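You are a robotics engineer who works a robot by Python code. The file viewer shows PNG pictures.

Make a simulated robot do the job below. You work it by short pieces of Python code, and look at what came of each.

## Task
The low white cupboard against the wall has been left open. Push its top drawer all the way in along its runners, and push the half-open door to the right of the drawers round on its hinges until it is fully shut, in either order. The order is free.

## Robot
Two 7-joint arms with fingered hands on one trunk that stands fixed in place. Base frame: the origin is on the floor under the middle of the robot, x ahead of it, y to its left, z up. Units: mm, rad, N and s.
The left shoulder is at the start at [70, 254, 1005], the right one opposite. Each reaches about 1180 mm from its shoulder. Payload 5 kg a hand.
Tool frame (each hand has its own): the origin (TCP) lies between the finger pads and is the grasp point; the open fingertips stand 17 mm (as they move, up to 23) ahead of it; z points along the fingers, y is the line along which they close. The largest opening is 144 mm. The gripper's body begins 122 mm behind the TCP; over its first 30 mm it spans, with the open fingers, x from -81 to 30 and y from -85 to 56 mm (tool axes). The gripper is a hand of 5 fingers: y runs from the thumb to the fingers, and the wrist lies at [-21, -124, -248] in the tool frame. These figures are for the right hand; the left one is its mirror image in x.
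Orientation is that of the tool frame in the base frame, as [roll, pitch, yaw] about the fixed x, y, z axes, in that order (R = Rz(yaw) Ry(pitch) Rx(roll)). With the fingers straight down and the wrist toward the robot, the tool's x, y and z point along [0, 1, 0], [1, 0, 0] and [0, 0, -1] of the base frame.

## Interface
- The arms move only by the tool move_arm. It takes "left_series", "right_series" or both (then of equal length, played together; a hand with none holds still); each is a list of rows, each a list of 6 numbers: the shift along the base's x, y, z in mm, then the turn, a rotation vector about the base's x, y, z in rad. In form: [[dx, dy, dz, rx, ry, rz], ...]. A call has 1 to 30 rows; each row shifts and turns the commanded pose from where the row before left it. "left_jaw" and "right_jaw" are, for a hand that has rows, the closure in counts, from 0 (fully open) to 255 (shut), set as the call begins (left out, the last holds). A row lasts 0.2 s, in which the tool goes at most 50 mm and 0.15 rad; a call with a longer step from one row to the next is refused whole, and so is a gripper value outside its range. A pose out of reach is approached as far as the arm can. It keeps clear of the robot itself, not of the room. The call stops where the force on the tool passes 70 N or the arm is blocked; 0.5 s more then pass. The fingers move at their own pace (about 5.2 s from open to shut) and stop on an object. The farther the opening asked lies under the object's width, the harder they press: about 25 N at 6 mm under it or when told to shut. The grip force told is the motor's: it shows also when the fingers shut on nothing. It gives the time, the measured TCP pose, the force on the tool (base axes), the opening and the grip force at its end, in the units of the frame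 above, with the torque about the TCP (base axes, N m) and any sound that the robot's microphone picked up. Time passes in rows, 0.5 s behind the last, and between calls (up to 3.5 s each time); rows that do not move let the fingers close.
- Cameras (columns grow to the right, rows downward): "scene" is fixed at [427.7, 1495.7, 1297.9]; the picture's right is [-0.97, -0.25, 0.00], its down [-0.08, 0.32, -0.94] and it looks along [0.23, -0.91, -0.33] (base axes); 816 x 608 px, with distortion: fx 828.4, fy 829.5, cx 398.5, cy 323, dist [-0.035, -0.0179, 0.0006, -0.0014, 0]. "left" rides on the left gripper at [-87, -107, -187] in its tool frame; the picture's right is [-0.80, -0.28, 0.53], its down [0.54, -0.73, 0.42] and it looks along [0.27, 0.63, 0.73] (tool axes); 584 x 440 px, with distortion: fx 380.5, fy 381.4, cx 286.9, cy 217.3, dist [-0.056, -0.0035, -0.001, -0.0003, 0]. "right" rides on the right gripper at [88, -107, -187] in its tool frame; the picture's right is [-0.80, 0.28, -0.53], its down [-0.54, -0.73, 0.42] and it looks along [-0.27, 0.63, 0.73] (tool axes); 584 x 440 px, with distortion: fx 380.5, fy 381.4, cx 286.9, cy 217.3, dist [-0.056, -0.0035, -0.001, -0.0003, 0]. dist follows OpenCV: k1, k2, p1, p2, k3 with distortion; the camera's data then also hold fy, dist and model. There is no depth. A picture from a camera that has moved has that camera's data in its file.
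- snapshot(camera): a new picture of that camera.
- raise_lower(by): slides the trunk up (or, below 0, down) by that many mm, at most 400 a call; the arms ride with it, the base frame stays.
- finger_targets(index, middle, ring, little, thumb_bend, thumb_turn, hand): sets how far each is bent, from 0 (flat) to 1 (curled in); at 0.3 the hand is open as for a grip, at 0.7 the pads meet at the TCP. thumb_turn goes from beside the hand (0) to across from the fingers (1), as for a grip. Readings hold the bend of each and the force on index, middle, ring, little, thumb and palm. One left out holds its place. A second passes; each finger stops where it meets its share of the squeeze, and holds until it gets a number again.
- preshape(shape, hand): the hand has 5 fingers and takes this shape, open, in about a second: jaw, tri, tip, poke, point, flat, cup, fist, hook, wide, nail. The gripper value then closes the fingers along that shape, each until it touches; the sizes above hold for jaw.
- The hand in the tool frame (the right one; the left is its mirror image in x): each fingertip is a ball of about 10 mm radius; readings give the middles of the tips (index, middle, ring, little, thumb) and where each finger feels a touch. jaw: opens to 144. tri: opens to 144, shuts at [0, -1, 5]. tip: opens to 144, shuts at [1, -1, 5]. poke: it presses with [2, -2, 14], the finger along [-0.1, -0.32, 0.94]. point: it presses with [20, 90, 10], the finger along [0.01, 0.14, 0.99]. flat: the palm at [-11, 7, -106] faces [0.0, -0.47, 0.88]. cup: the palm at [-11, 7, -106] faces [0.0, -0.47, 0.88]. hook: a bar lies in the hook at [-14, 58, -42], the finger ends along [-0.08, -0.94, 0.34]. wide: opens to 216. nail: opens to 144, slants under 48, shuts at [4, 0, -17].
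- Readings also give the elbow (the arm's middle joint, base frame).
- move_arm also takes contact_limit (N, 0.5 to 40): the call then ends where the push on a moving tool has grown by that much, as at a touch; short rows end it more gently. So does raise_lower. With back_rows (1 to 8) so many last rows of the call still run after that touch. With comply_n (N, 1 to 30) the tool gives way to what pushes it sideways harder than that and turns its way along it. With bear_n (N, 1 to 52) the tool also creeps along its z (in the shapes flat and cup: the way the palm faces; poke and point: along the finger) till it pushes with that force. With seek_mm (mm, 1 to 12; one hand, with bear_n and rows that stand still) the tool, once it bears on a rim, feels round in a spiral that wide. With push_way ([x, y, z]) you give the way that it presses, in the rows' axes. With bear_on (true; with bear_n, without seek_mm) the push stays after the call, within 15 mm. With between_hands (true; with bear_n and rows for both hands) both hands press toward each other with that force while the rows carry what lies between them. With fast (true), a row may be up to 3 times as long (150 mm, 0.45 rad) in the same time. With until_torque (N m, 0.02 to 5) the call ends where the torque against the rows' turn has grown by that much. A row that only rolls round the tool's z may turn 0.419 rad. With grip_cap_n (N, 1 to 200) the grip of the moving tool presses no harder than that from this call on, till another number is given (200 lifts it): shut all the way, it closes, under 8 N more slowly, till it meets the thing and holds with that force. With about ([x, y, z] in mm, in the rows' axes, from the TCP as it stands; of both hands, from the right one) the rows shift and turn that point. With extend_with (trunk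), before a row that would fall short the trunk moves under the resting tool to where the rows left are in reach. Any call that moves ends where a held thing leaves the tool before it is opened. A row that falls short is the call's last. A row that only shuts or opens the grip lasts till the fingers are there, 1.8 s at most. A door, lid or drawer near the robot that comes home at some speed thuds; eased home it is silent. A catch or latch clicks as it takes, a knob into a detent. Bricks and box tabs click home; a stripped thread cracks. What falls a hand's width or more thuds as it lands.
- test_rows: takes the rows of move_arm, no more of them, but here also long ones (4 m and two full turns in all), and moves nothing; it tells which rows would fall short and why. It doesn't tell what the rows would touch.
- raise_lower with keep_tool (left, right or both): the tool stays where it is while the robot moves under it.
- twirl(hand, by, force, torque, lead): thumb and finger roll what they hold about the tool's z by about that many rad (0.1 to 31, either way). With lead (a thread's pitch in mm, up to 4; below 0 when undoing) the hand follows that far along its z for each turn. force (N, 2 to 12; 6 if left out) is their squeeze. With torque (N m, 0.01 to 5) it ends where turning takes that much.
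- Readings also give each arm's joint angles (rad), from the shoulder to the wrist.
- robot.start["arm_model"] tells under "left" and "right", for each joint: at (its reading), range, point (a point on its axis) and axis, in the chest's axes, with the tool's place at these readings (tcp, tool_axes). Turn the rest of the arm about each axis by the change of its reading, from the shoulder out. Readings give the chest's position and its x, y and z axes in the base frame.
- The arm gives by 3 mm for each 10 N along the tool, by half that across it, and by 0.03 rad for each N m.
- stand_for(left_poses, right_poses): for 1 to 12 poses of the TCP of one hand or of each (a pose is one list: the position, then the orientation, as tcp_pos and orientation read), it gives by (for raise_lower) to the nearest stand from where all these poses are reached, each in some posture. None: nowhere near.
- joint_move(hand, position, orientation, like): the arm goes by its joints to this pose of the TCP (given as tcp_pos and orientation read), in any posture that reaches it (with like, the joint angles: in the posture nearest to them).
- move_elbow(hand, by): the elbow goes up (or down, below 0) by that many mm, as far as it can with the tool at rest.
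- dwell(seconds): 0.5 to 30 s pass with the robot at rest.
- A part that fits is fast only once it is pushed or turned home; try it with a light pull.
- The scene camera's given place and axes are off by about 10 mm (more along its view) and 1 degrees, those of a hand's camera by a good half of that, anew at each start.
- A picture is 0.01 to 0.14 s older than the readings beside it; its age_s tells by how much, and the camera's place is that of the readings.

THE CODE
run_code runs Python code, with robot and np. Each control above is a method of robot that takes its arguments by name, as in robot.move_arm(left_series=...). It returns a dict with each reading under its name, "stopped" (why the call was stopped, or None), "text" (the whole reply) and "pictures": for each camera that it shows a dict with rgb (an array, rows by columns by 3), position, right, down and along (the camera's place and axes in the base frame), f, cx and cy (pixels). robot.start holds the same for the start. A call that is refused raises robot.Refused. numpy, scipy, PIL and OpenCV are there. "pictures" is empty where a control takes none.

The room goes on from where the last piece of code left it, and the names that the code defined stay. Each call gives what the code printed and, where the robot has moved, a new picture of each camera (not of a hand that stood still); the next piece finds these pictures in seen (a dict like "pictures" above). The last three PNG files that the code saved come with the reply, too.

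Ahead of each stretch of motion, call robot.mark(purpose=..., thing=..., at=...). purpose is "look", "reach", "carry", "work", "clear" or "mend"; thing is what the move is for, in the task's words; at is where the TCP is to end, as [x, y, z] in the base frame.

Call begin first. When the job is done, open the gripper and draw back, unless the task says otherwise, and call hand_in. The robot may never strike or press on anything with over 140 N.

Request:
begin()

```text
The code runs in /workdir/runs/start0.
clock: 0.0
left_tcp_pos: [757.6, 346.3, 826.7]
left_orientation: [-3.14, 0.001, 1.57]
left_ft_force: [-0.5, 0.2, -0.7]
left_ft_torque: [0.01, 0.02, 0.0]
left_width: 143.6
left_finger_force: 0.2
left_shape: jaw
left_bend: [0.3, 0.3, 0.3, 0.3, 0.3, 0.97]
left_finger forces: [0.0, 0.0, 0.0, 0.0, 0.0, 0.0]
left_fingertips: [[-9.6, 81.8, 4.6], [16.2, 82.0, 5.8], [39.3, 83.0, 0.3], [61.4, 80.3, -26.1], [0.4, -83.5, 3.6]]
left_joint angles: [0.791, 0.565, -0.195, 1.923, 0.616, -1.897, 0.365]
left_elbow: [379.6, 497.9, 748.1]
right_tcp_pos: [782.3, -287.1, 841.5]
right_orientation: [-3.141, -0.001, 1.572]
right_ft_force: [-0.1, 0.1, 0.1]
right_ft_torque: [-0.01, 0.02, 0.03]
right_width: 143.5
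right_finger_force: 0.0
right_shape: jaw
right_bend: [0.3, 0.3, 0.3, 0.3, 0.3, 0.97]
right_finger forces: [0.0, 0.1, 0.0, 0.1, 0.0, 0.0]
right_fingertips: [[9.4, 80.8, 5.8], [-16.0, 81.6, 5.7], [-39.4, 83.4, -0.1], [-60.9, 79.5, -25.2], [0.3, -83.8, 2.5]]
right_joint angles: [1.035, 0.74, -0.618, 1.874, 0.826, -1.723, 0.663]
right_elbow: [392.8, -555.2, 846.8]
trunk travel left (down, up): [-102.0, 838.0]
chest position: [5.6, -0.4, 1004.0]
chest axes: [[1.0, -0.0002, -0.0059], [0.0002, 1.0, 0.0], [0.0059, 0.0, 1.0]]
at 0 s; pictures: scene, right, left
```

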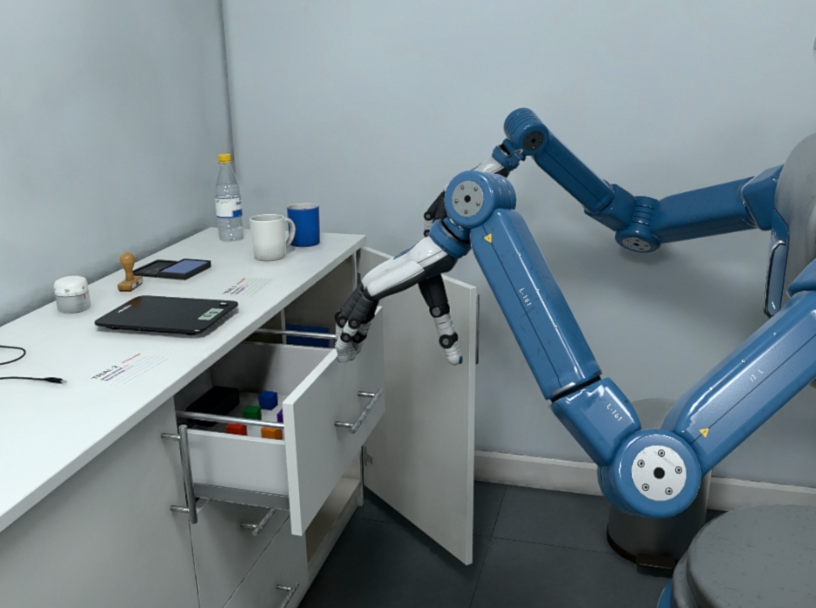

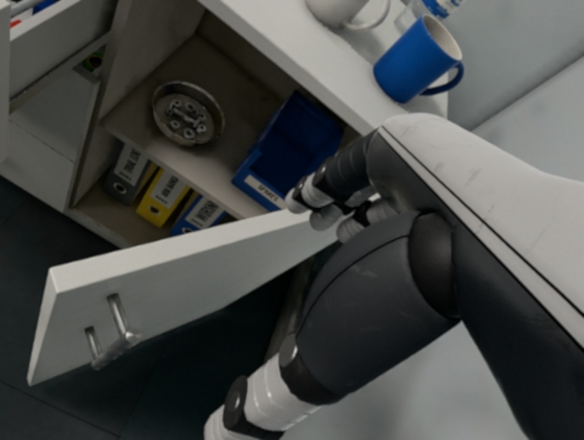

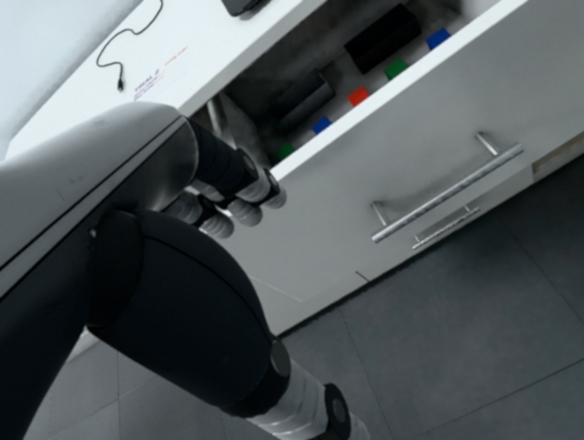

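```python
from PIL import Image
import cv2
S=robot.start
print(S.keys())
for k,p in S['pictures'].items():
    print(k,{a:(b if a!='rgb' else b.shape) for a,b in p.items()})
    im=Image.fromarray(p['rgb']); im.resize((im.width*2,im.height*2),Image.LANCZOS).save(f'{k}0.png')
print(S['arm_model'])
```

```text
dict_keys(['stopped', 'text', 'clock', 'left_tcp_pos', 'left_orientation', 'left_ft_force', 'left_ft_torque', 'left_width', 'left_finger_force', 'left_shape', 'left_bend', 'left_finger forces', 'left_fingertips', 'left_joint angles', 'left_elbow', 'right_tcp_pos', 'right_orientation', 'right_ft_force', 'right_ft_torque', 'right_width', 'right_finger_force', 'right_shape', 'right_bend', 'right_finger forces', 'right_fingertips', 'right_joint angles', 'right_elbow', 'trunk travel left (down, up)', 'chest position', 'chest axes', 'pictures', 'arm_model'])
scene {'position': array([ 427.7, 1495.7, 1297.9]), 'right': array([-0.969 , -0.2472,  0.    ]), 'down': array([-0.0827,  0.324 , -0.9424]), 'along': array([ 0.233 , -0.9132, -0.3344]), 'f': 828.4, 'cx': 398.5, 'cy': 323.0, 'fy': 829.5, 'dist': array([-0.035 , -0.0179,  0.0006, -0.0014,  0.    ]), 'model': 'radial', 'age_s': 0.024, 'rgb': (608, 816, 3)}
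right {'position': array([ 674. , -200.4, 1027.7]), 'right': array([ 0.2828, -0.7966,  0.5343]), 'down': array([-0.7268, -0.5415, -0.4225]), 'along': array([ 0.6259, -0.2689, -0.7321]), 'f': 380.5, 'cx': 286.9, 'cy': 217.3, 'fy': 381.4, 'dist': array([-0.056 , -0.0035, -0.001 , -0.0003,  0.    ]), 'model': 'radial', 'age_s': 0.02, 'rgb': (440, 584, 3)}
left {'position': array([ 650.8,  259.2, 1015.1]), 'right': array([-0.2847, -0.7969, -0.5328]), 'down': array([-0.7269,  0.5418, -0.422 ]), 'along': array([ 0.625 ,  0.2671, -0.7336]), 'f': 380.5, 'cx': 286.9, 'cy': 217.3, 'fy': 381.4, 'dist': array([-0.056 , -0.0035, -0.001 , -0.0003,  0.    ]), 'model': 'radial', 'age_s': 0.032, 'rgb': (440, 584, 3)}
{'left': {'at': [0.79081, 0.56479, -0.1946, 1.92283, 0.61575, -1.89805, 0.36495], 'range': [[-1.15192, 2.96706], [-0.40143, 2.56563], [-2.56563, 2.56563], [0.03491, 2.51327], [-2.86234, 2.86234], [-2.00713, 2.00713], [-3.00197, 3.00197]], 'point': [[64.1, 171.7, 0.8], [64.1, 253.7, 0.8], [148.9, 328.9, -82.1], [373.5, 498.4, -253.4], [472.5, 467.4, -155.5], [620.8, 368.2, 77.9], [654.3, 368.2, 34.3]], 'axis': [[0.0, -1.0, 0.0], [0.699, 0.0, 0.7151], [-0.6041, -0.5352, 0.5905], [0.2403, -0.8288, -0.5054], [-0.505, 0.3379, -0.7942], [-0.2827, -0.9342, -0.2177], [-0.61, -0.0001, 0.7924]], 'slides': [False, False, False, False, False, False, False], 'tcp': [747.6, 346.9, -169.1], 'tool_axes': [[-0.0001, 1.0, 0.0], [0.9999, 0.0001, 0.0103], [0.0103, 0.0, -0.9999]]}, 'right': {'at': [1.03515, 0.74037, -0.61697, 1.87379, 0.82641, -1.72247, 0.66323], 'range': [[-1.15192, 2.96706], [-0.40143, 2.56563], [-2.56563, 2.56563], [0.03491, 2.51327], [-2.86234, 2.86234], [-2.00713, 2.00713], [-3.00197, 3.00197]], 'point': [[64.1, -171.7, 0.8], [64.1, -253.7, 0.8], [153.5, -348.4, -51.5], [388.6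, -554.4, -155.9], [490.3, -488.3, -80.9], [644.5, -309.4, 93.9], [678.0, -309.5, 50.3]], 'axis': [[0.0, -1.0, 0.0], [-0.5052, 0.0, -0.863], [0.6371, -0.6745, -0.373], [-0.1824, -0.6021, 0.7773], [0.5247, 0.609, 0.5949], [0.488, -0.7877, 0.376], [0.6103, 0.0, -0.7921]], 'slides': [False, False, False, False, False, False, False], 'tcp': [771.4, -288.2, -153.0], 'tool_axes': [[-0.0004, 1.0, -0.0003], [0.9999, 0.0004, 0.0107], [0.0107, -0.0003, -0.9999]]}}
at 0 s; pictures: scene0.png, right0.png, left0.png
```

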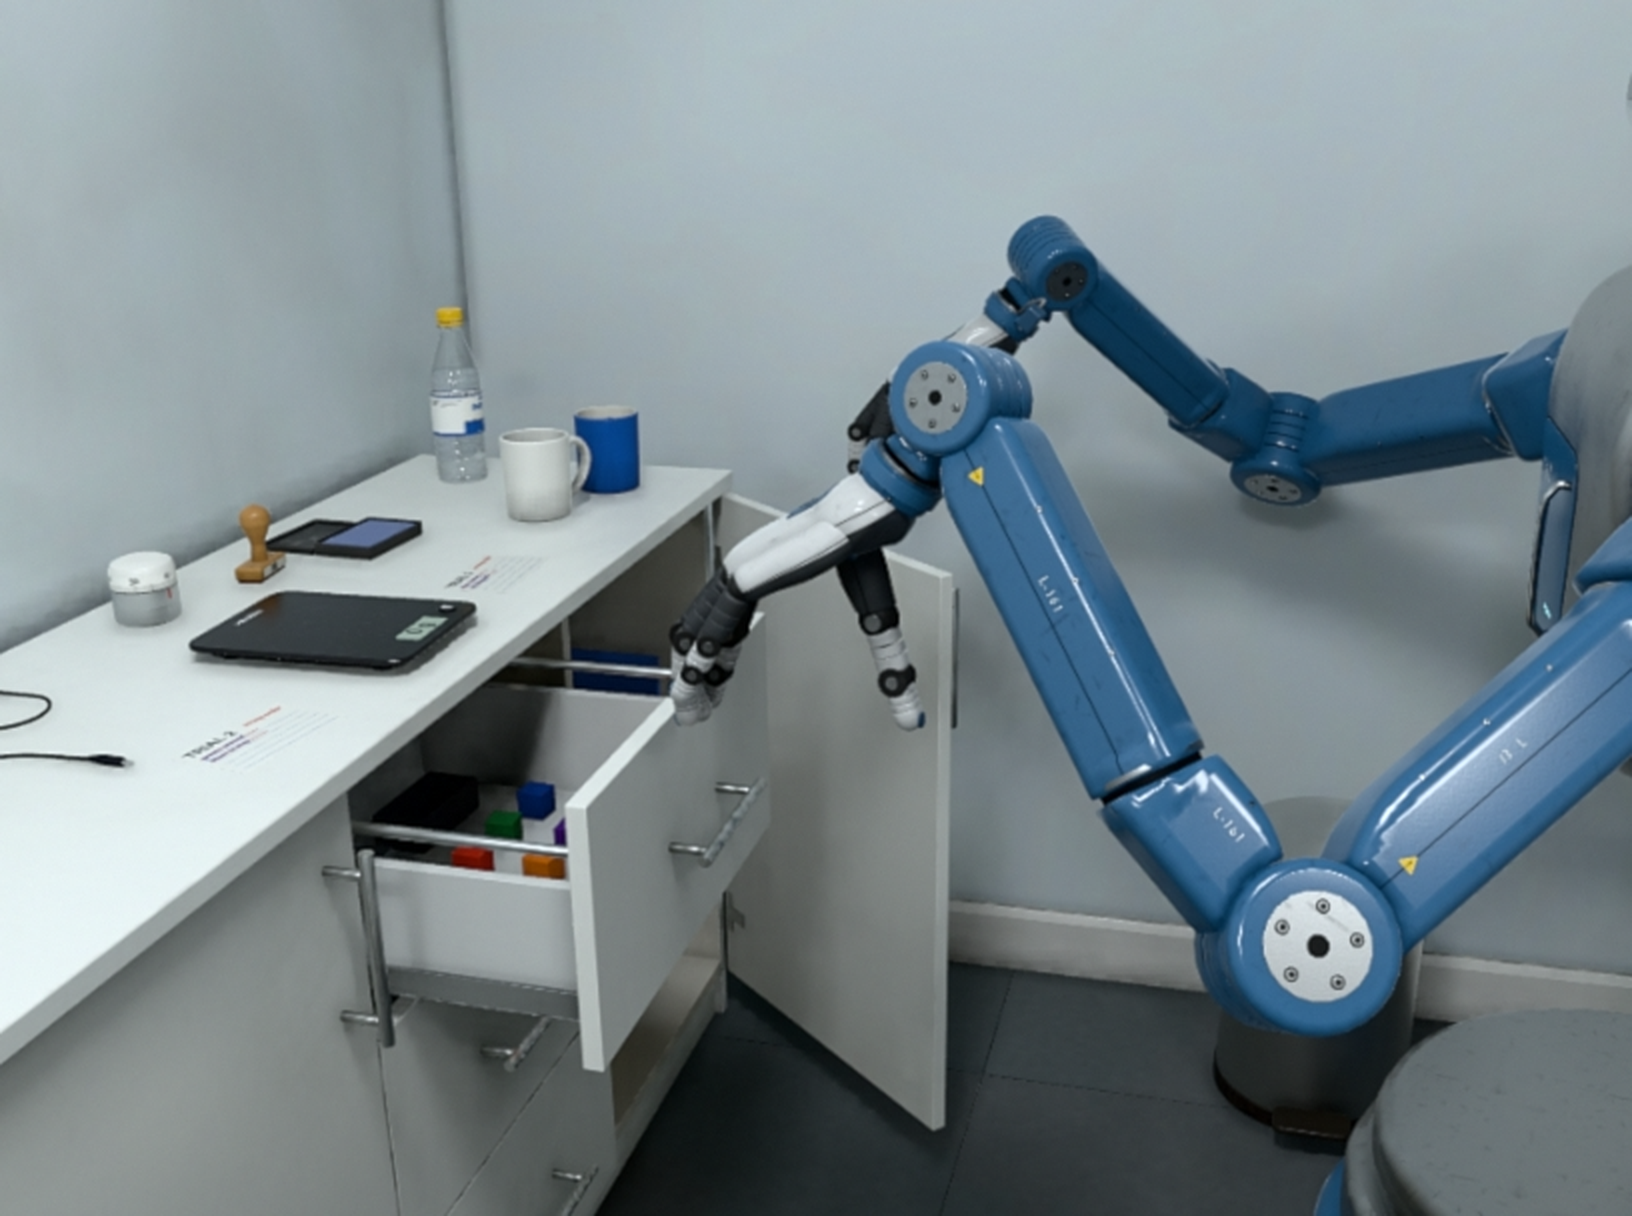

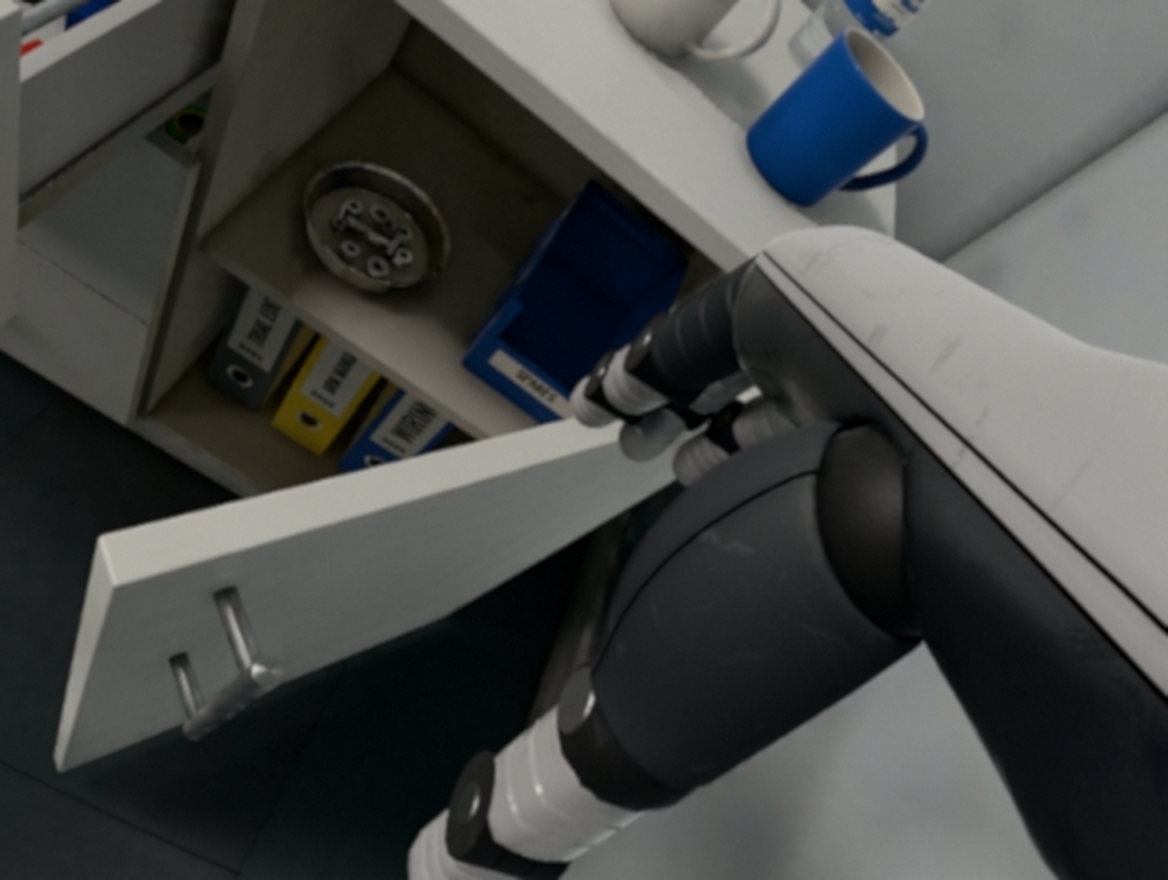

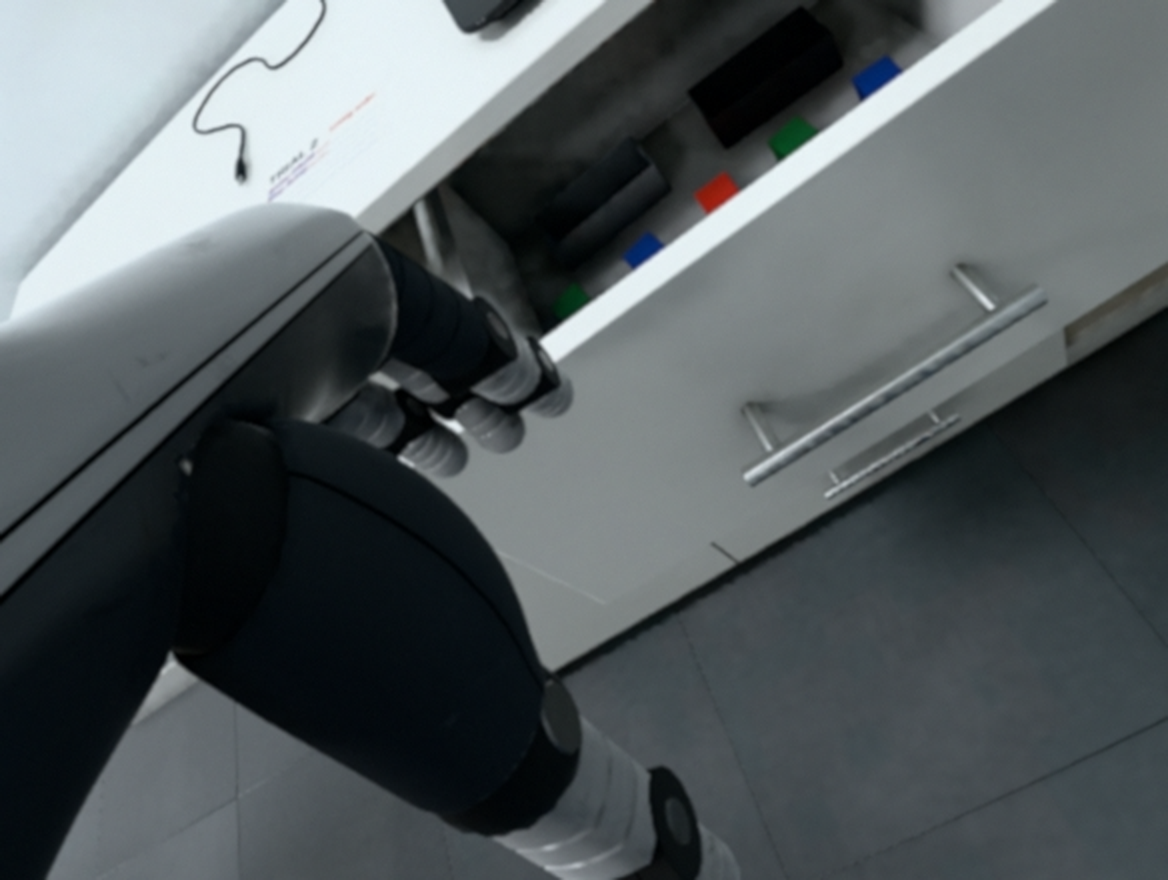

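```python
from PIL import ImageDraw
P0=S['pictures']
def K(p): return np.array([[p['f'],0,p['cx']],[0,p.get('fy',p['f']),p['cy']],[0,0,1]])
def ray(p,uv):
    x=cv2.undistortPoints(np.array([[uv]],float),K(p),np.array(p['dist'],float))[0,0]
    d=np.array(p['right'])*x[0]+np.array(p['down'])*x[1]+np.array(p['along'])
    return np.array(p['position'],float),d/np.linalg.norm(d)
def proj(p,X):
    X=np.atleast_2d(X).astype(float)-p['position']
    C=np.stack([X@p['right'],X@p['down'],X@p['along']],1)
    uv,_=cv2.projectPoints(C,np.zeros(3),np.zeros(3),K(p),np.array(p['dist'],float))
    return uv[:,0]
def tri(*obs):
    A=np.zeros((3,3));b=np.zeros(3);R=[]
    for p,uv in obs:
        o,d=ray(p,uv);M=np.eye(3)-np.outer(d,d);A+=M;b+=M@o;R.append((o,M))
    X=np.linalg.solve(A,b)
    return X.round(1),[round(float(np.linalg.norm(M@(X-o))),1) for o,M in R]
def onplane(p,uv,ax,val):
    o,d=ray(p,uv);return (o+d*(val-o[ax])/d[ax]).round(1)
def crop(p,box,name,s=6,gain=1.0,step=10):
    a=np.clip(p['rgb'].astype(float)*gain,0,255).astype(np.uint8)
    im=Image.fromarray(a).crop(box);im=im.resize((im.width*s,im.height*s),Image.BICUBIC)
    d=ImageDraw.Draw(im)
    for x in range((box[0]//step+1)*step,box[2],step):
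        X=(x-box[0]+.5)*s;d.line([X,0,X,8],fill='red');d.text((X-8,10),str(x),fill='red')
    for y in range((box[1]//step+1)*step,box[3],step):
        Y=(y-box[1]+.5)*s;d.line([0,Y,8,Y],fill='red');d.text((10,Y-5),str(y),fill='red')
    im.save(name)
crop(P0['scene'],(240,290,420,560),'a.png',5)
crop(P0['scene'],(330,220,500,580),'b.png',4)
crop(P0['right'],(0,190,360,400),'c.png',4,1.4)
```

```text
at 0 s; pictures: a.png, b.png, c.png
```

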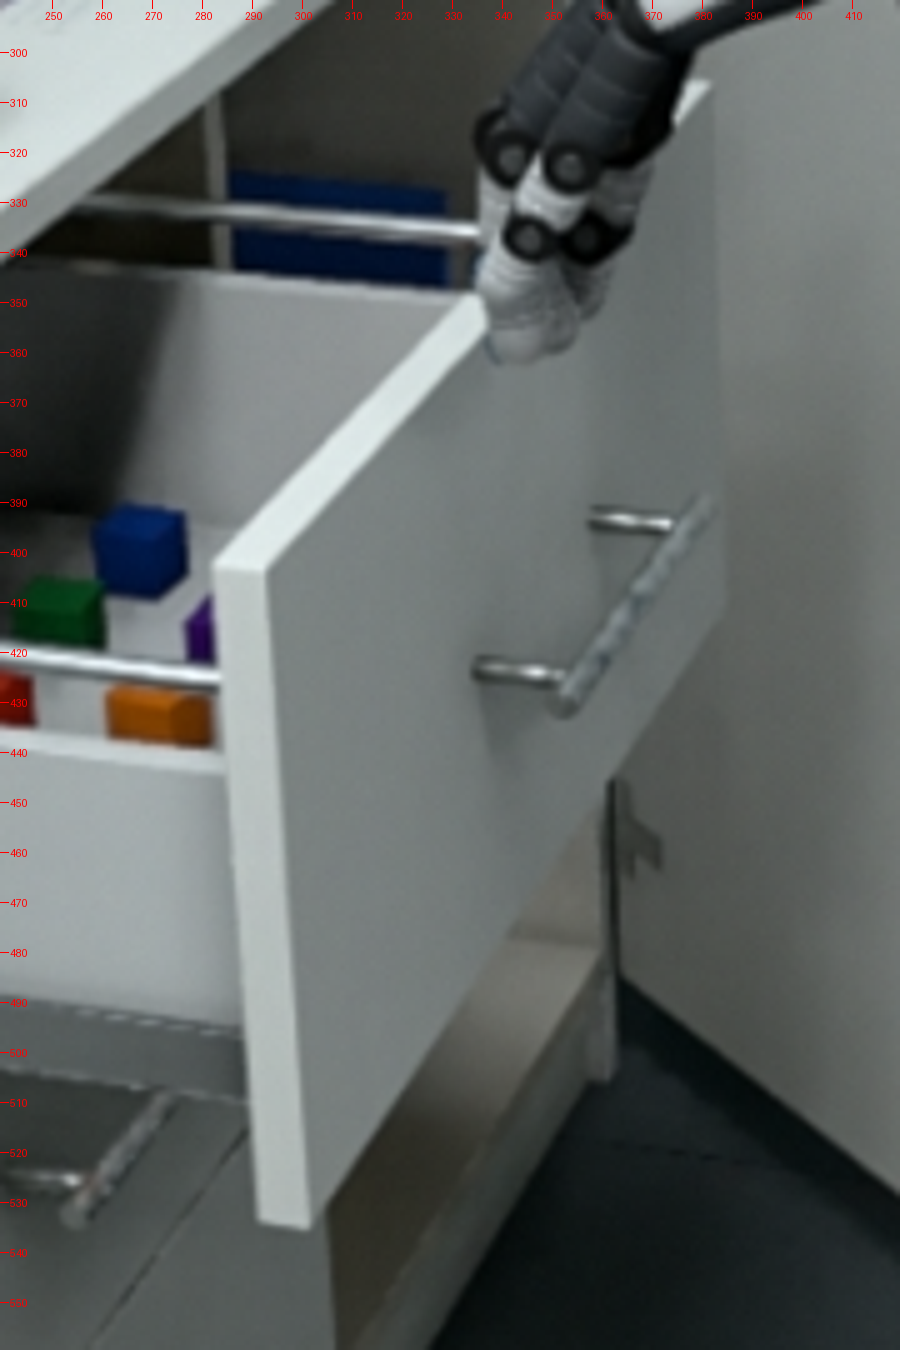

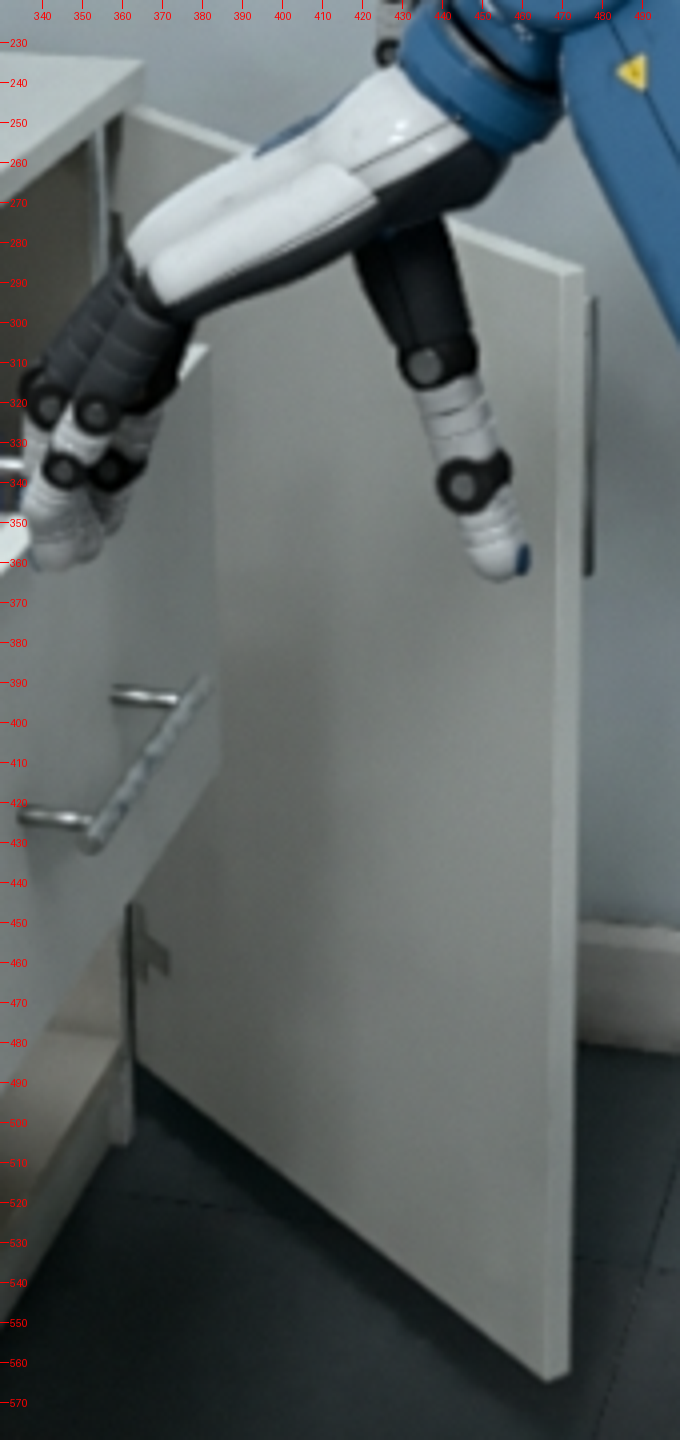

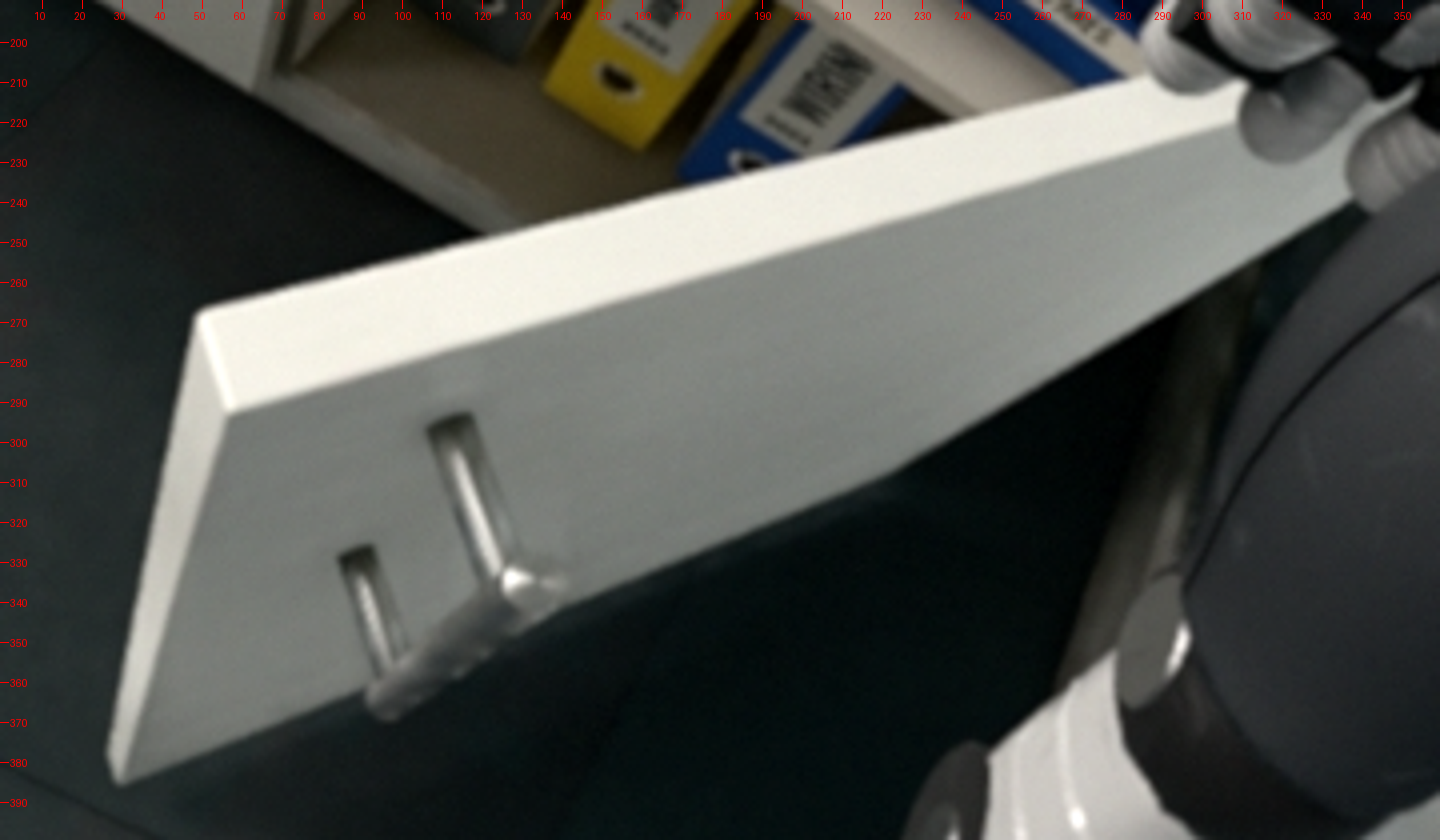

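```python
sc,rc,lc=P0['scene'],P0['right'],P0['left']
print('door top inner',tri((sc,(470,287.5)),(rc,(49,267.5))))
print('door top outer',tri((sc,(475.3,286.5)),(rc,(57,292.5))))
print('door bot inner',tri((sc,(466.3,565)),(rc,(26,378))))
print('door bot outer',tri((sc,(471.8,562)),(rc,(29.5,385.7))))
print('hinge bot approx',tri((sc,(366,483)),(rc,(221,308))))
print('drawer post L base',tri((sc,(334.5,423)),(lc,(375,203))))
print('drawer post R base',tri((sc,(357.8,392.7)),(lc,(478.5,133.5))))
print('bar L end',tri((sc,(352.5,430)),(lc,(373.5,239.5))))
print('bar R end',tri((sc,(380.5,390.5)),(lc,(521,146.5))))
print('drawer bottom left',tri((sc,(301.5,535)),(lc,(302,301))))
print('2nd bar L end',tri((sc,(254.5,532)),(lc,(413,247.5))))
print('cabinet foot',onplane(sc,(362,505.5),2,0))
for h in ['left','right']:
    from scipy.spatial.transform import Rotation as Rot
    R=Rot.from_euler('xyz',S[h+'_orientation']).as_matrix()
    T=np.array(S[h+'_fingertips'])@R.T+S[h+'_tcp_pos']
    print(h,T.round(),proj(sc,T).round(1),proj(P0[h],T).round(1))
crop(lc,(260,0,584,330),'a.png',4,1.2)
crop(rc,(0,0,300,260),'b.png',4,1.8)
crop(sc,(130,360,330,608),'c.png',5,1.3)
```

```text
door top inner (array([ 720.3, -167.6,  789.4]), [25.5, 25.5])
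door top outer (array([ 711.1, -178.9,  788. ]), [25.5, 25.5])
door bot inner (array([ 715.4, -158.8,   94.8]), [32.9, 32.9])
door bot outer (array([ 705.3, -172.5,   95.3]), [33.6, 33.6])
hinge bot approx (array([1044.5, -456.2,  109.2]), [26.6, 26.6])
drawer post L base (array([865.5, 283.7, 673.7]), [19.0, 19.0])
drawer post R base (array([860.5, 166.9, 681. ]), [20.6, 20.6])
bar L end (array([828.7, 303. , 673.7]), [19.7, 19.7])
bar R end (array([824. , 148. , 679.9]), [21.0, 21.0])
drawer bottom left (array([872.7, 447.2, 554.6]), [21.6, 21.6])
2nd bar L end (array([983.2, 291. , 412.6]), [28.3, 28.3])
cabinet foot [1044.2 -494.1    0. ]
left [[839. 337. 822.]
 [840. 362. 821.]
 [841. 386. 826.]
 [838. 408. 853.]
 [674. 347. 823.]] [[327.6 347.6]
 [322.1 354.1]
 [316.4 356.2]
 [312.4 345.2]
 [428.1 358.9]] [[269.9 198.7]
 [244.1 218.2]
 [216.3 230.6]
 [170.2 235.1]
 [340.5 449.1]]
right [[ 863. -278.  836.]
 [ 864. -303.  836.]
 [ 866. -326.  842.]
 [ 862. -348.  867.]
 [ 698. -287.  839.]] [[405.8 245.7]
 [408.1 243. ]
 [409.7 238.1]
 [413.5 225.6]
 [478.5 247.7]] [[303.7 197.5]
 [330.4 215.5]
 [359.  227.2]
 [403.2 233. ]
 [234.4 446.2]]
at 0 s; pictures: a.png, b.png, c.png
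```

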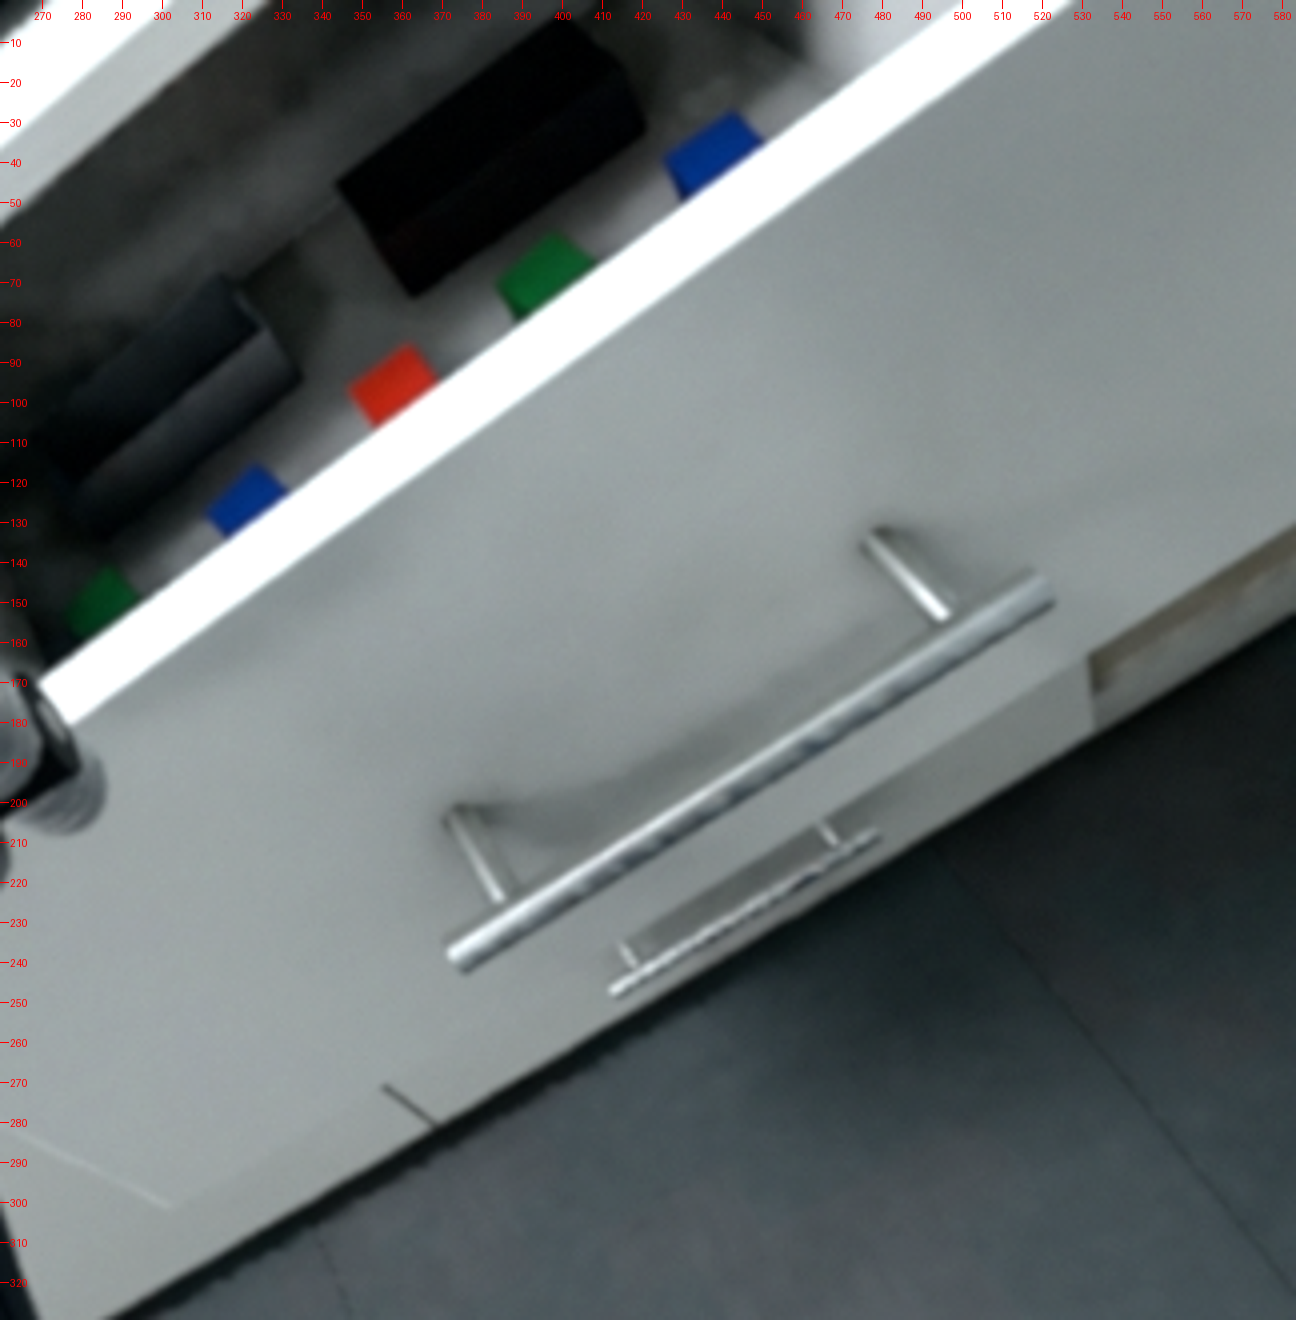

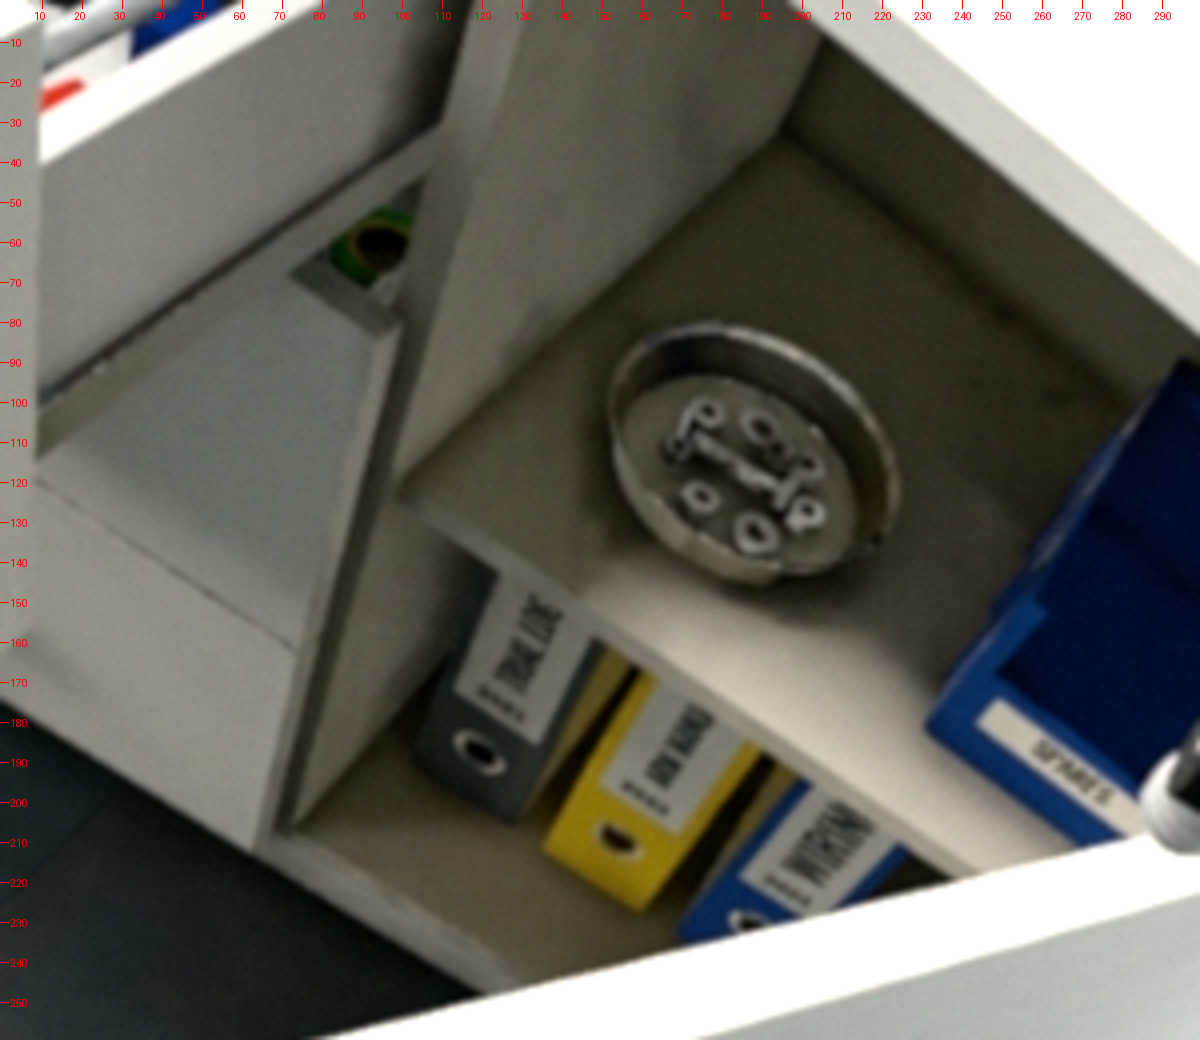

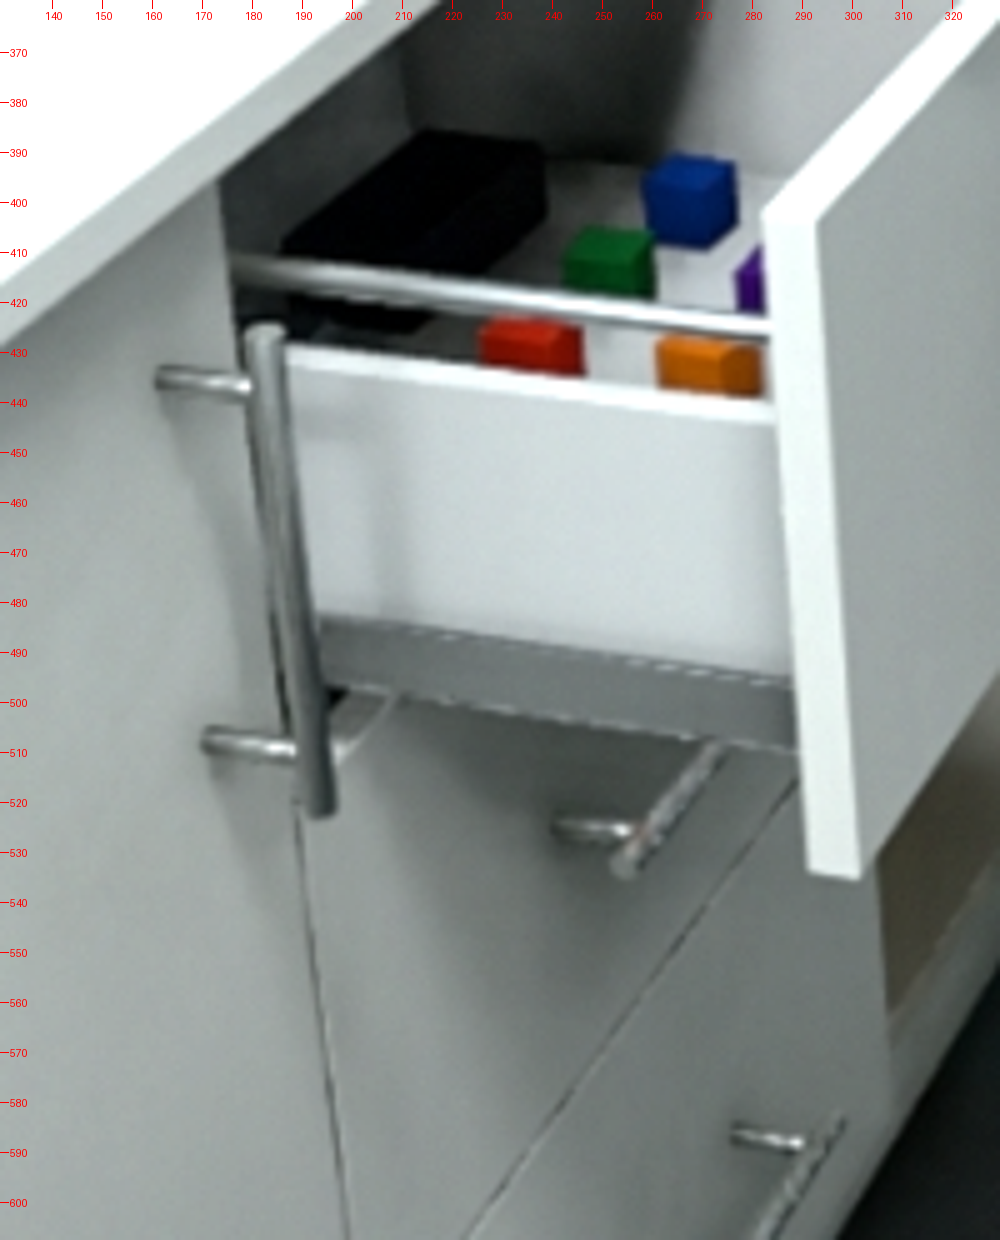

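```python
crop(sc,(320,90,560,380),'a.png',5,1.1)
crop(lc,(160,140,320,260),'b.png',7,1.6)
crop(rc,(270,150,430,270),'c.png',7,1.6)
Cp=np.array(S['chest position']);Ca=np.array(S['chest axes'])
for h in ['left','right']:
    m=S['arm_model'][h]
    print(h,(np.array(m['point'])@Ca+Cp).round(1),(np.array(m['axis'])@Ca).round(3),np.array(m['tcp'])@Ca+Cp)
```

```text
left [[  69.7  171.3 1004.4]
 [  69.8  253.3 1004.4]
 [ 154.1  328.5  921. ]
 [ 377.7  497.9  748.4]
 [ 477.3  466.9  845.7]
 [ 626.9  367.7 1078.2]
 [ 660.2  367.7 1034.4]] [[-0.    -1.     0.   ]
 [ 0.703 -0.     0.711]
 [-0.601 -0.535  0.594]
 [ 0.237 -0.829 -0.507]
 [-0.51   0.338 -0.791]
 [-0.284 -0.934 -0.216]
 [-0.605  0.     0.796]] [752.27169 346.35048 830.48916]
right [[  69.7 -172.1 1004.4]
 [  69.7 -254.1 1004.4]
 [ 158.7 -348.8  951.6]
 [ 393.2 -554.9  845.8]
 [ 495.3 -488.8  920.2]
 [ 650.6 -309.9 1094.1]
 [ 683.8 -310.  1050.3]] [[-0.    -1.     0.   ]
 [-0.51   0.    -0.86 ]
 [ 0.635 -0.675 -0.377]
 [-0.178 -0.602  0.778]
 [ 0.528  0.609  0.592]
 [ 0.49  -0.788  0.373]
 [ 0.606 -0.    -0.796]] [ 776.03966 -288.75428  846.44874]
at 0 s; pictures: a.png, b.png, c.png
```

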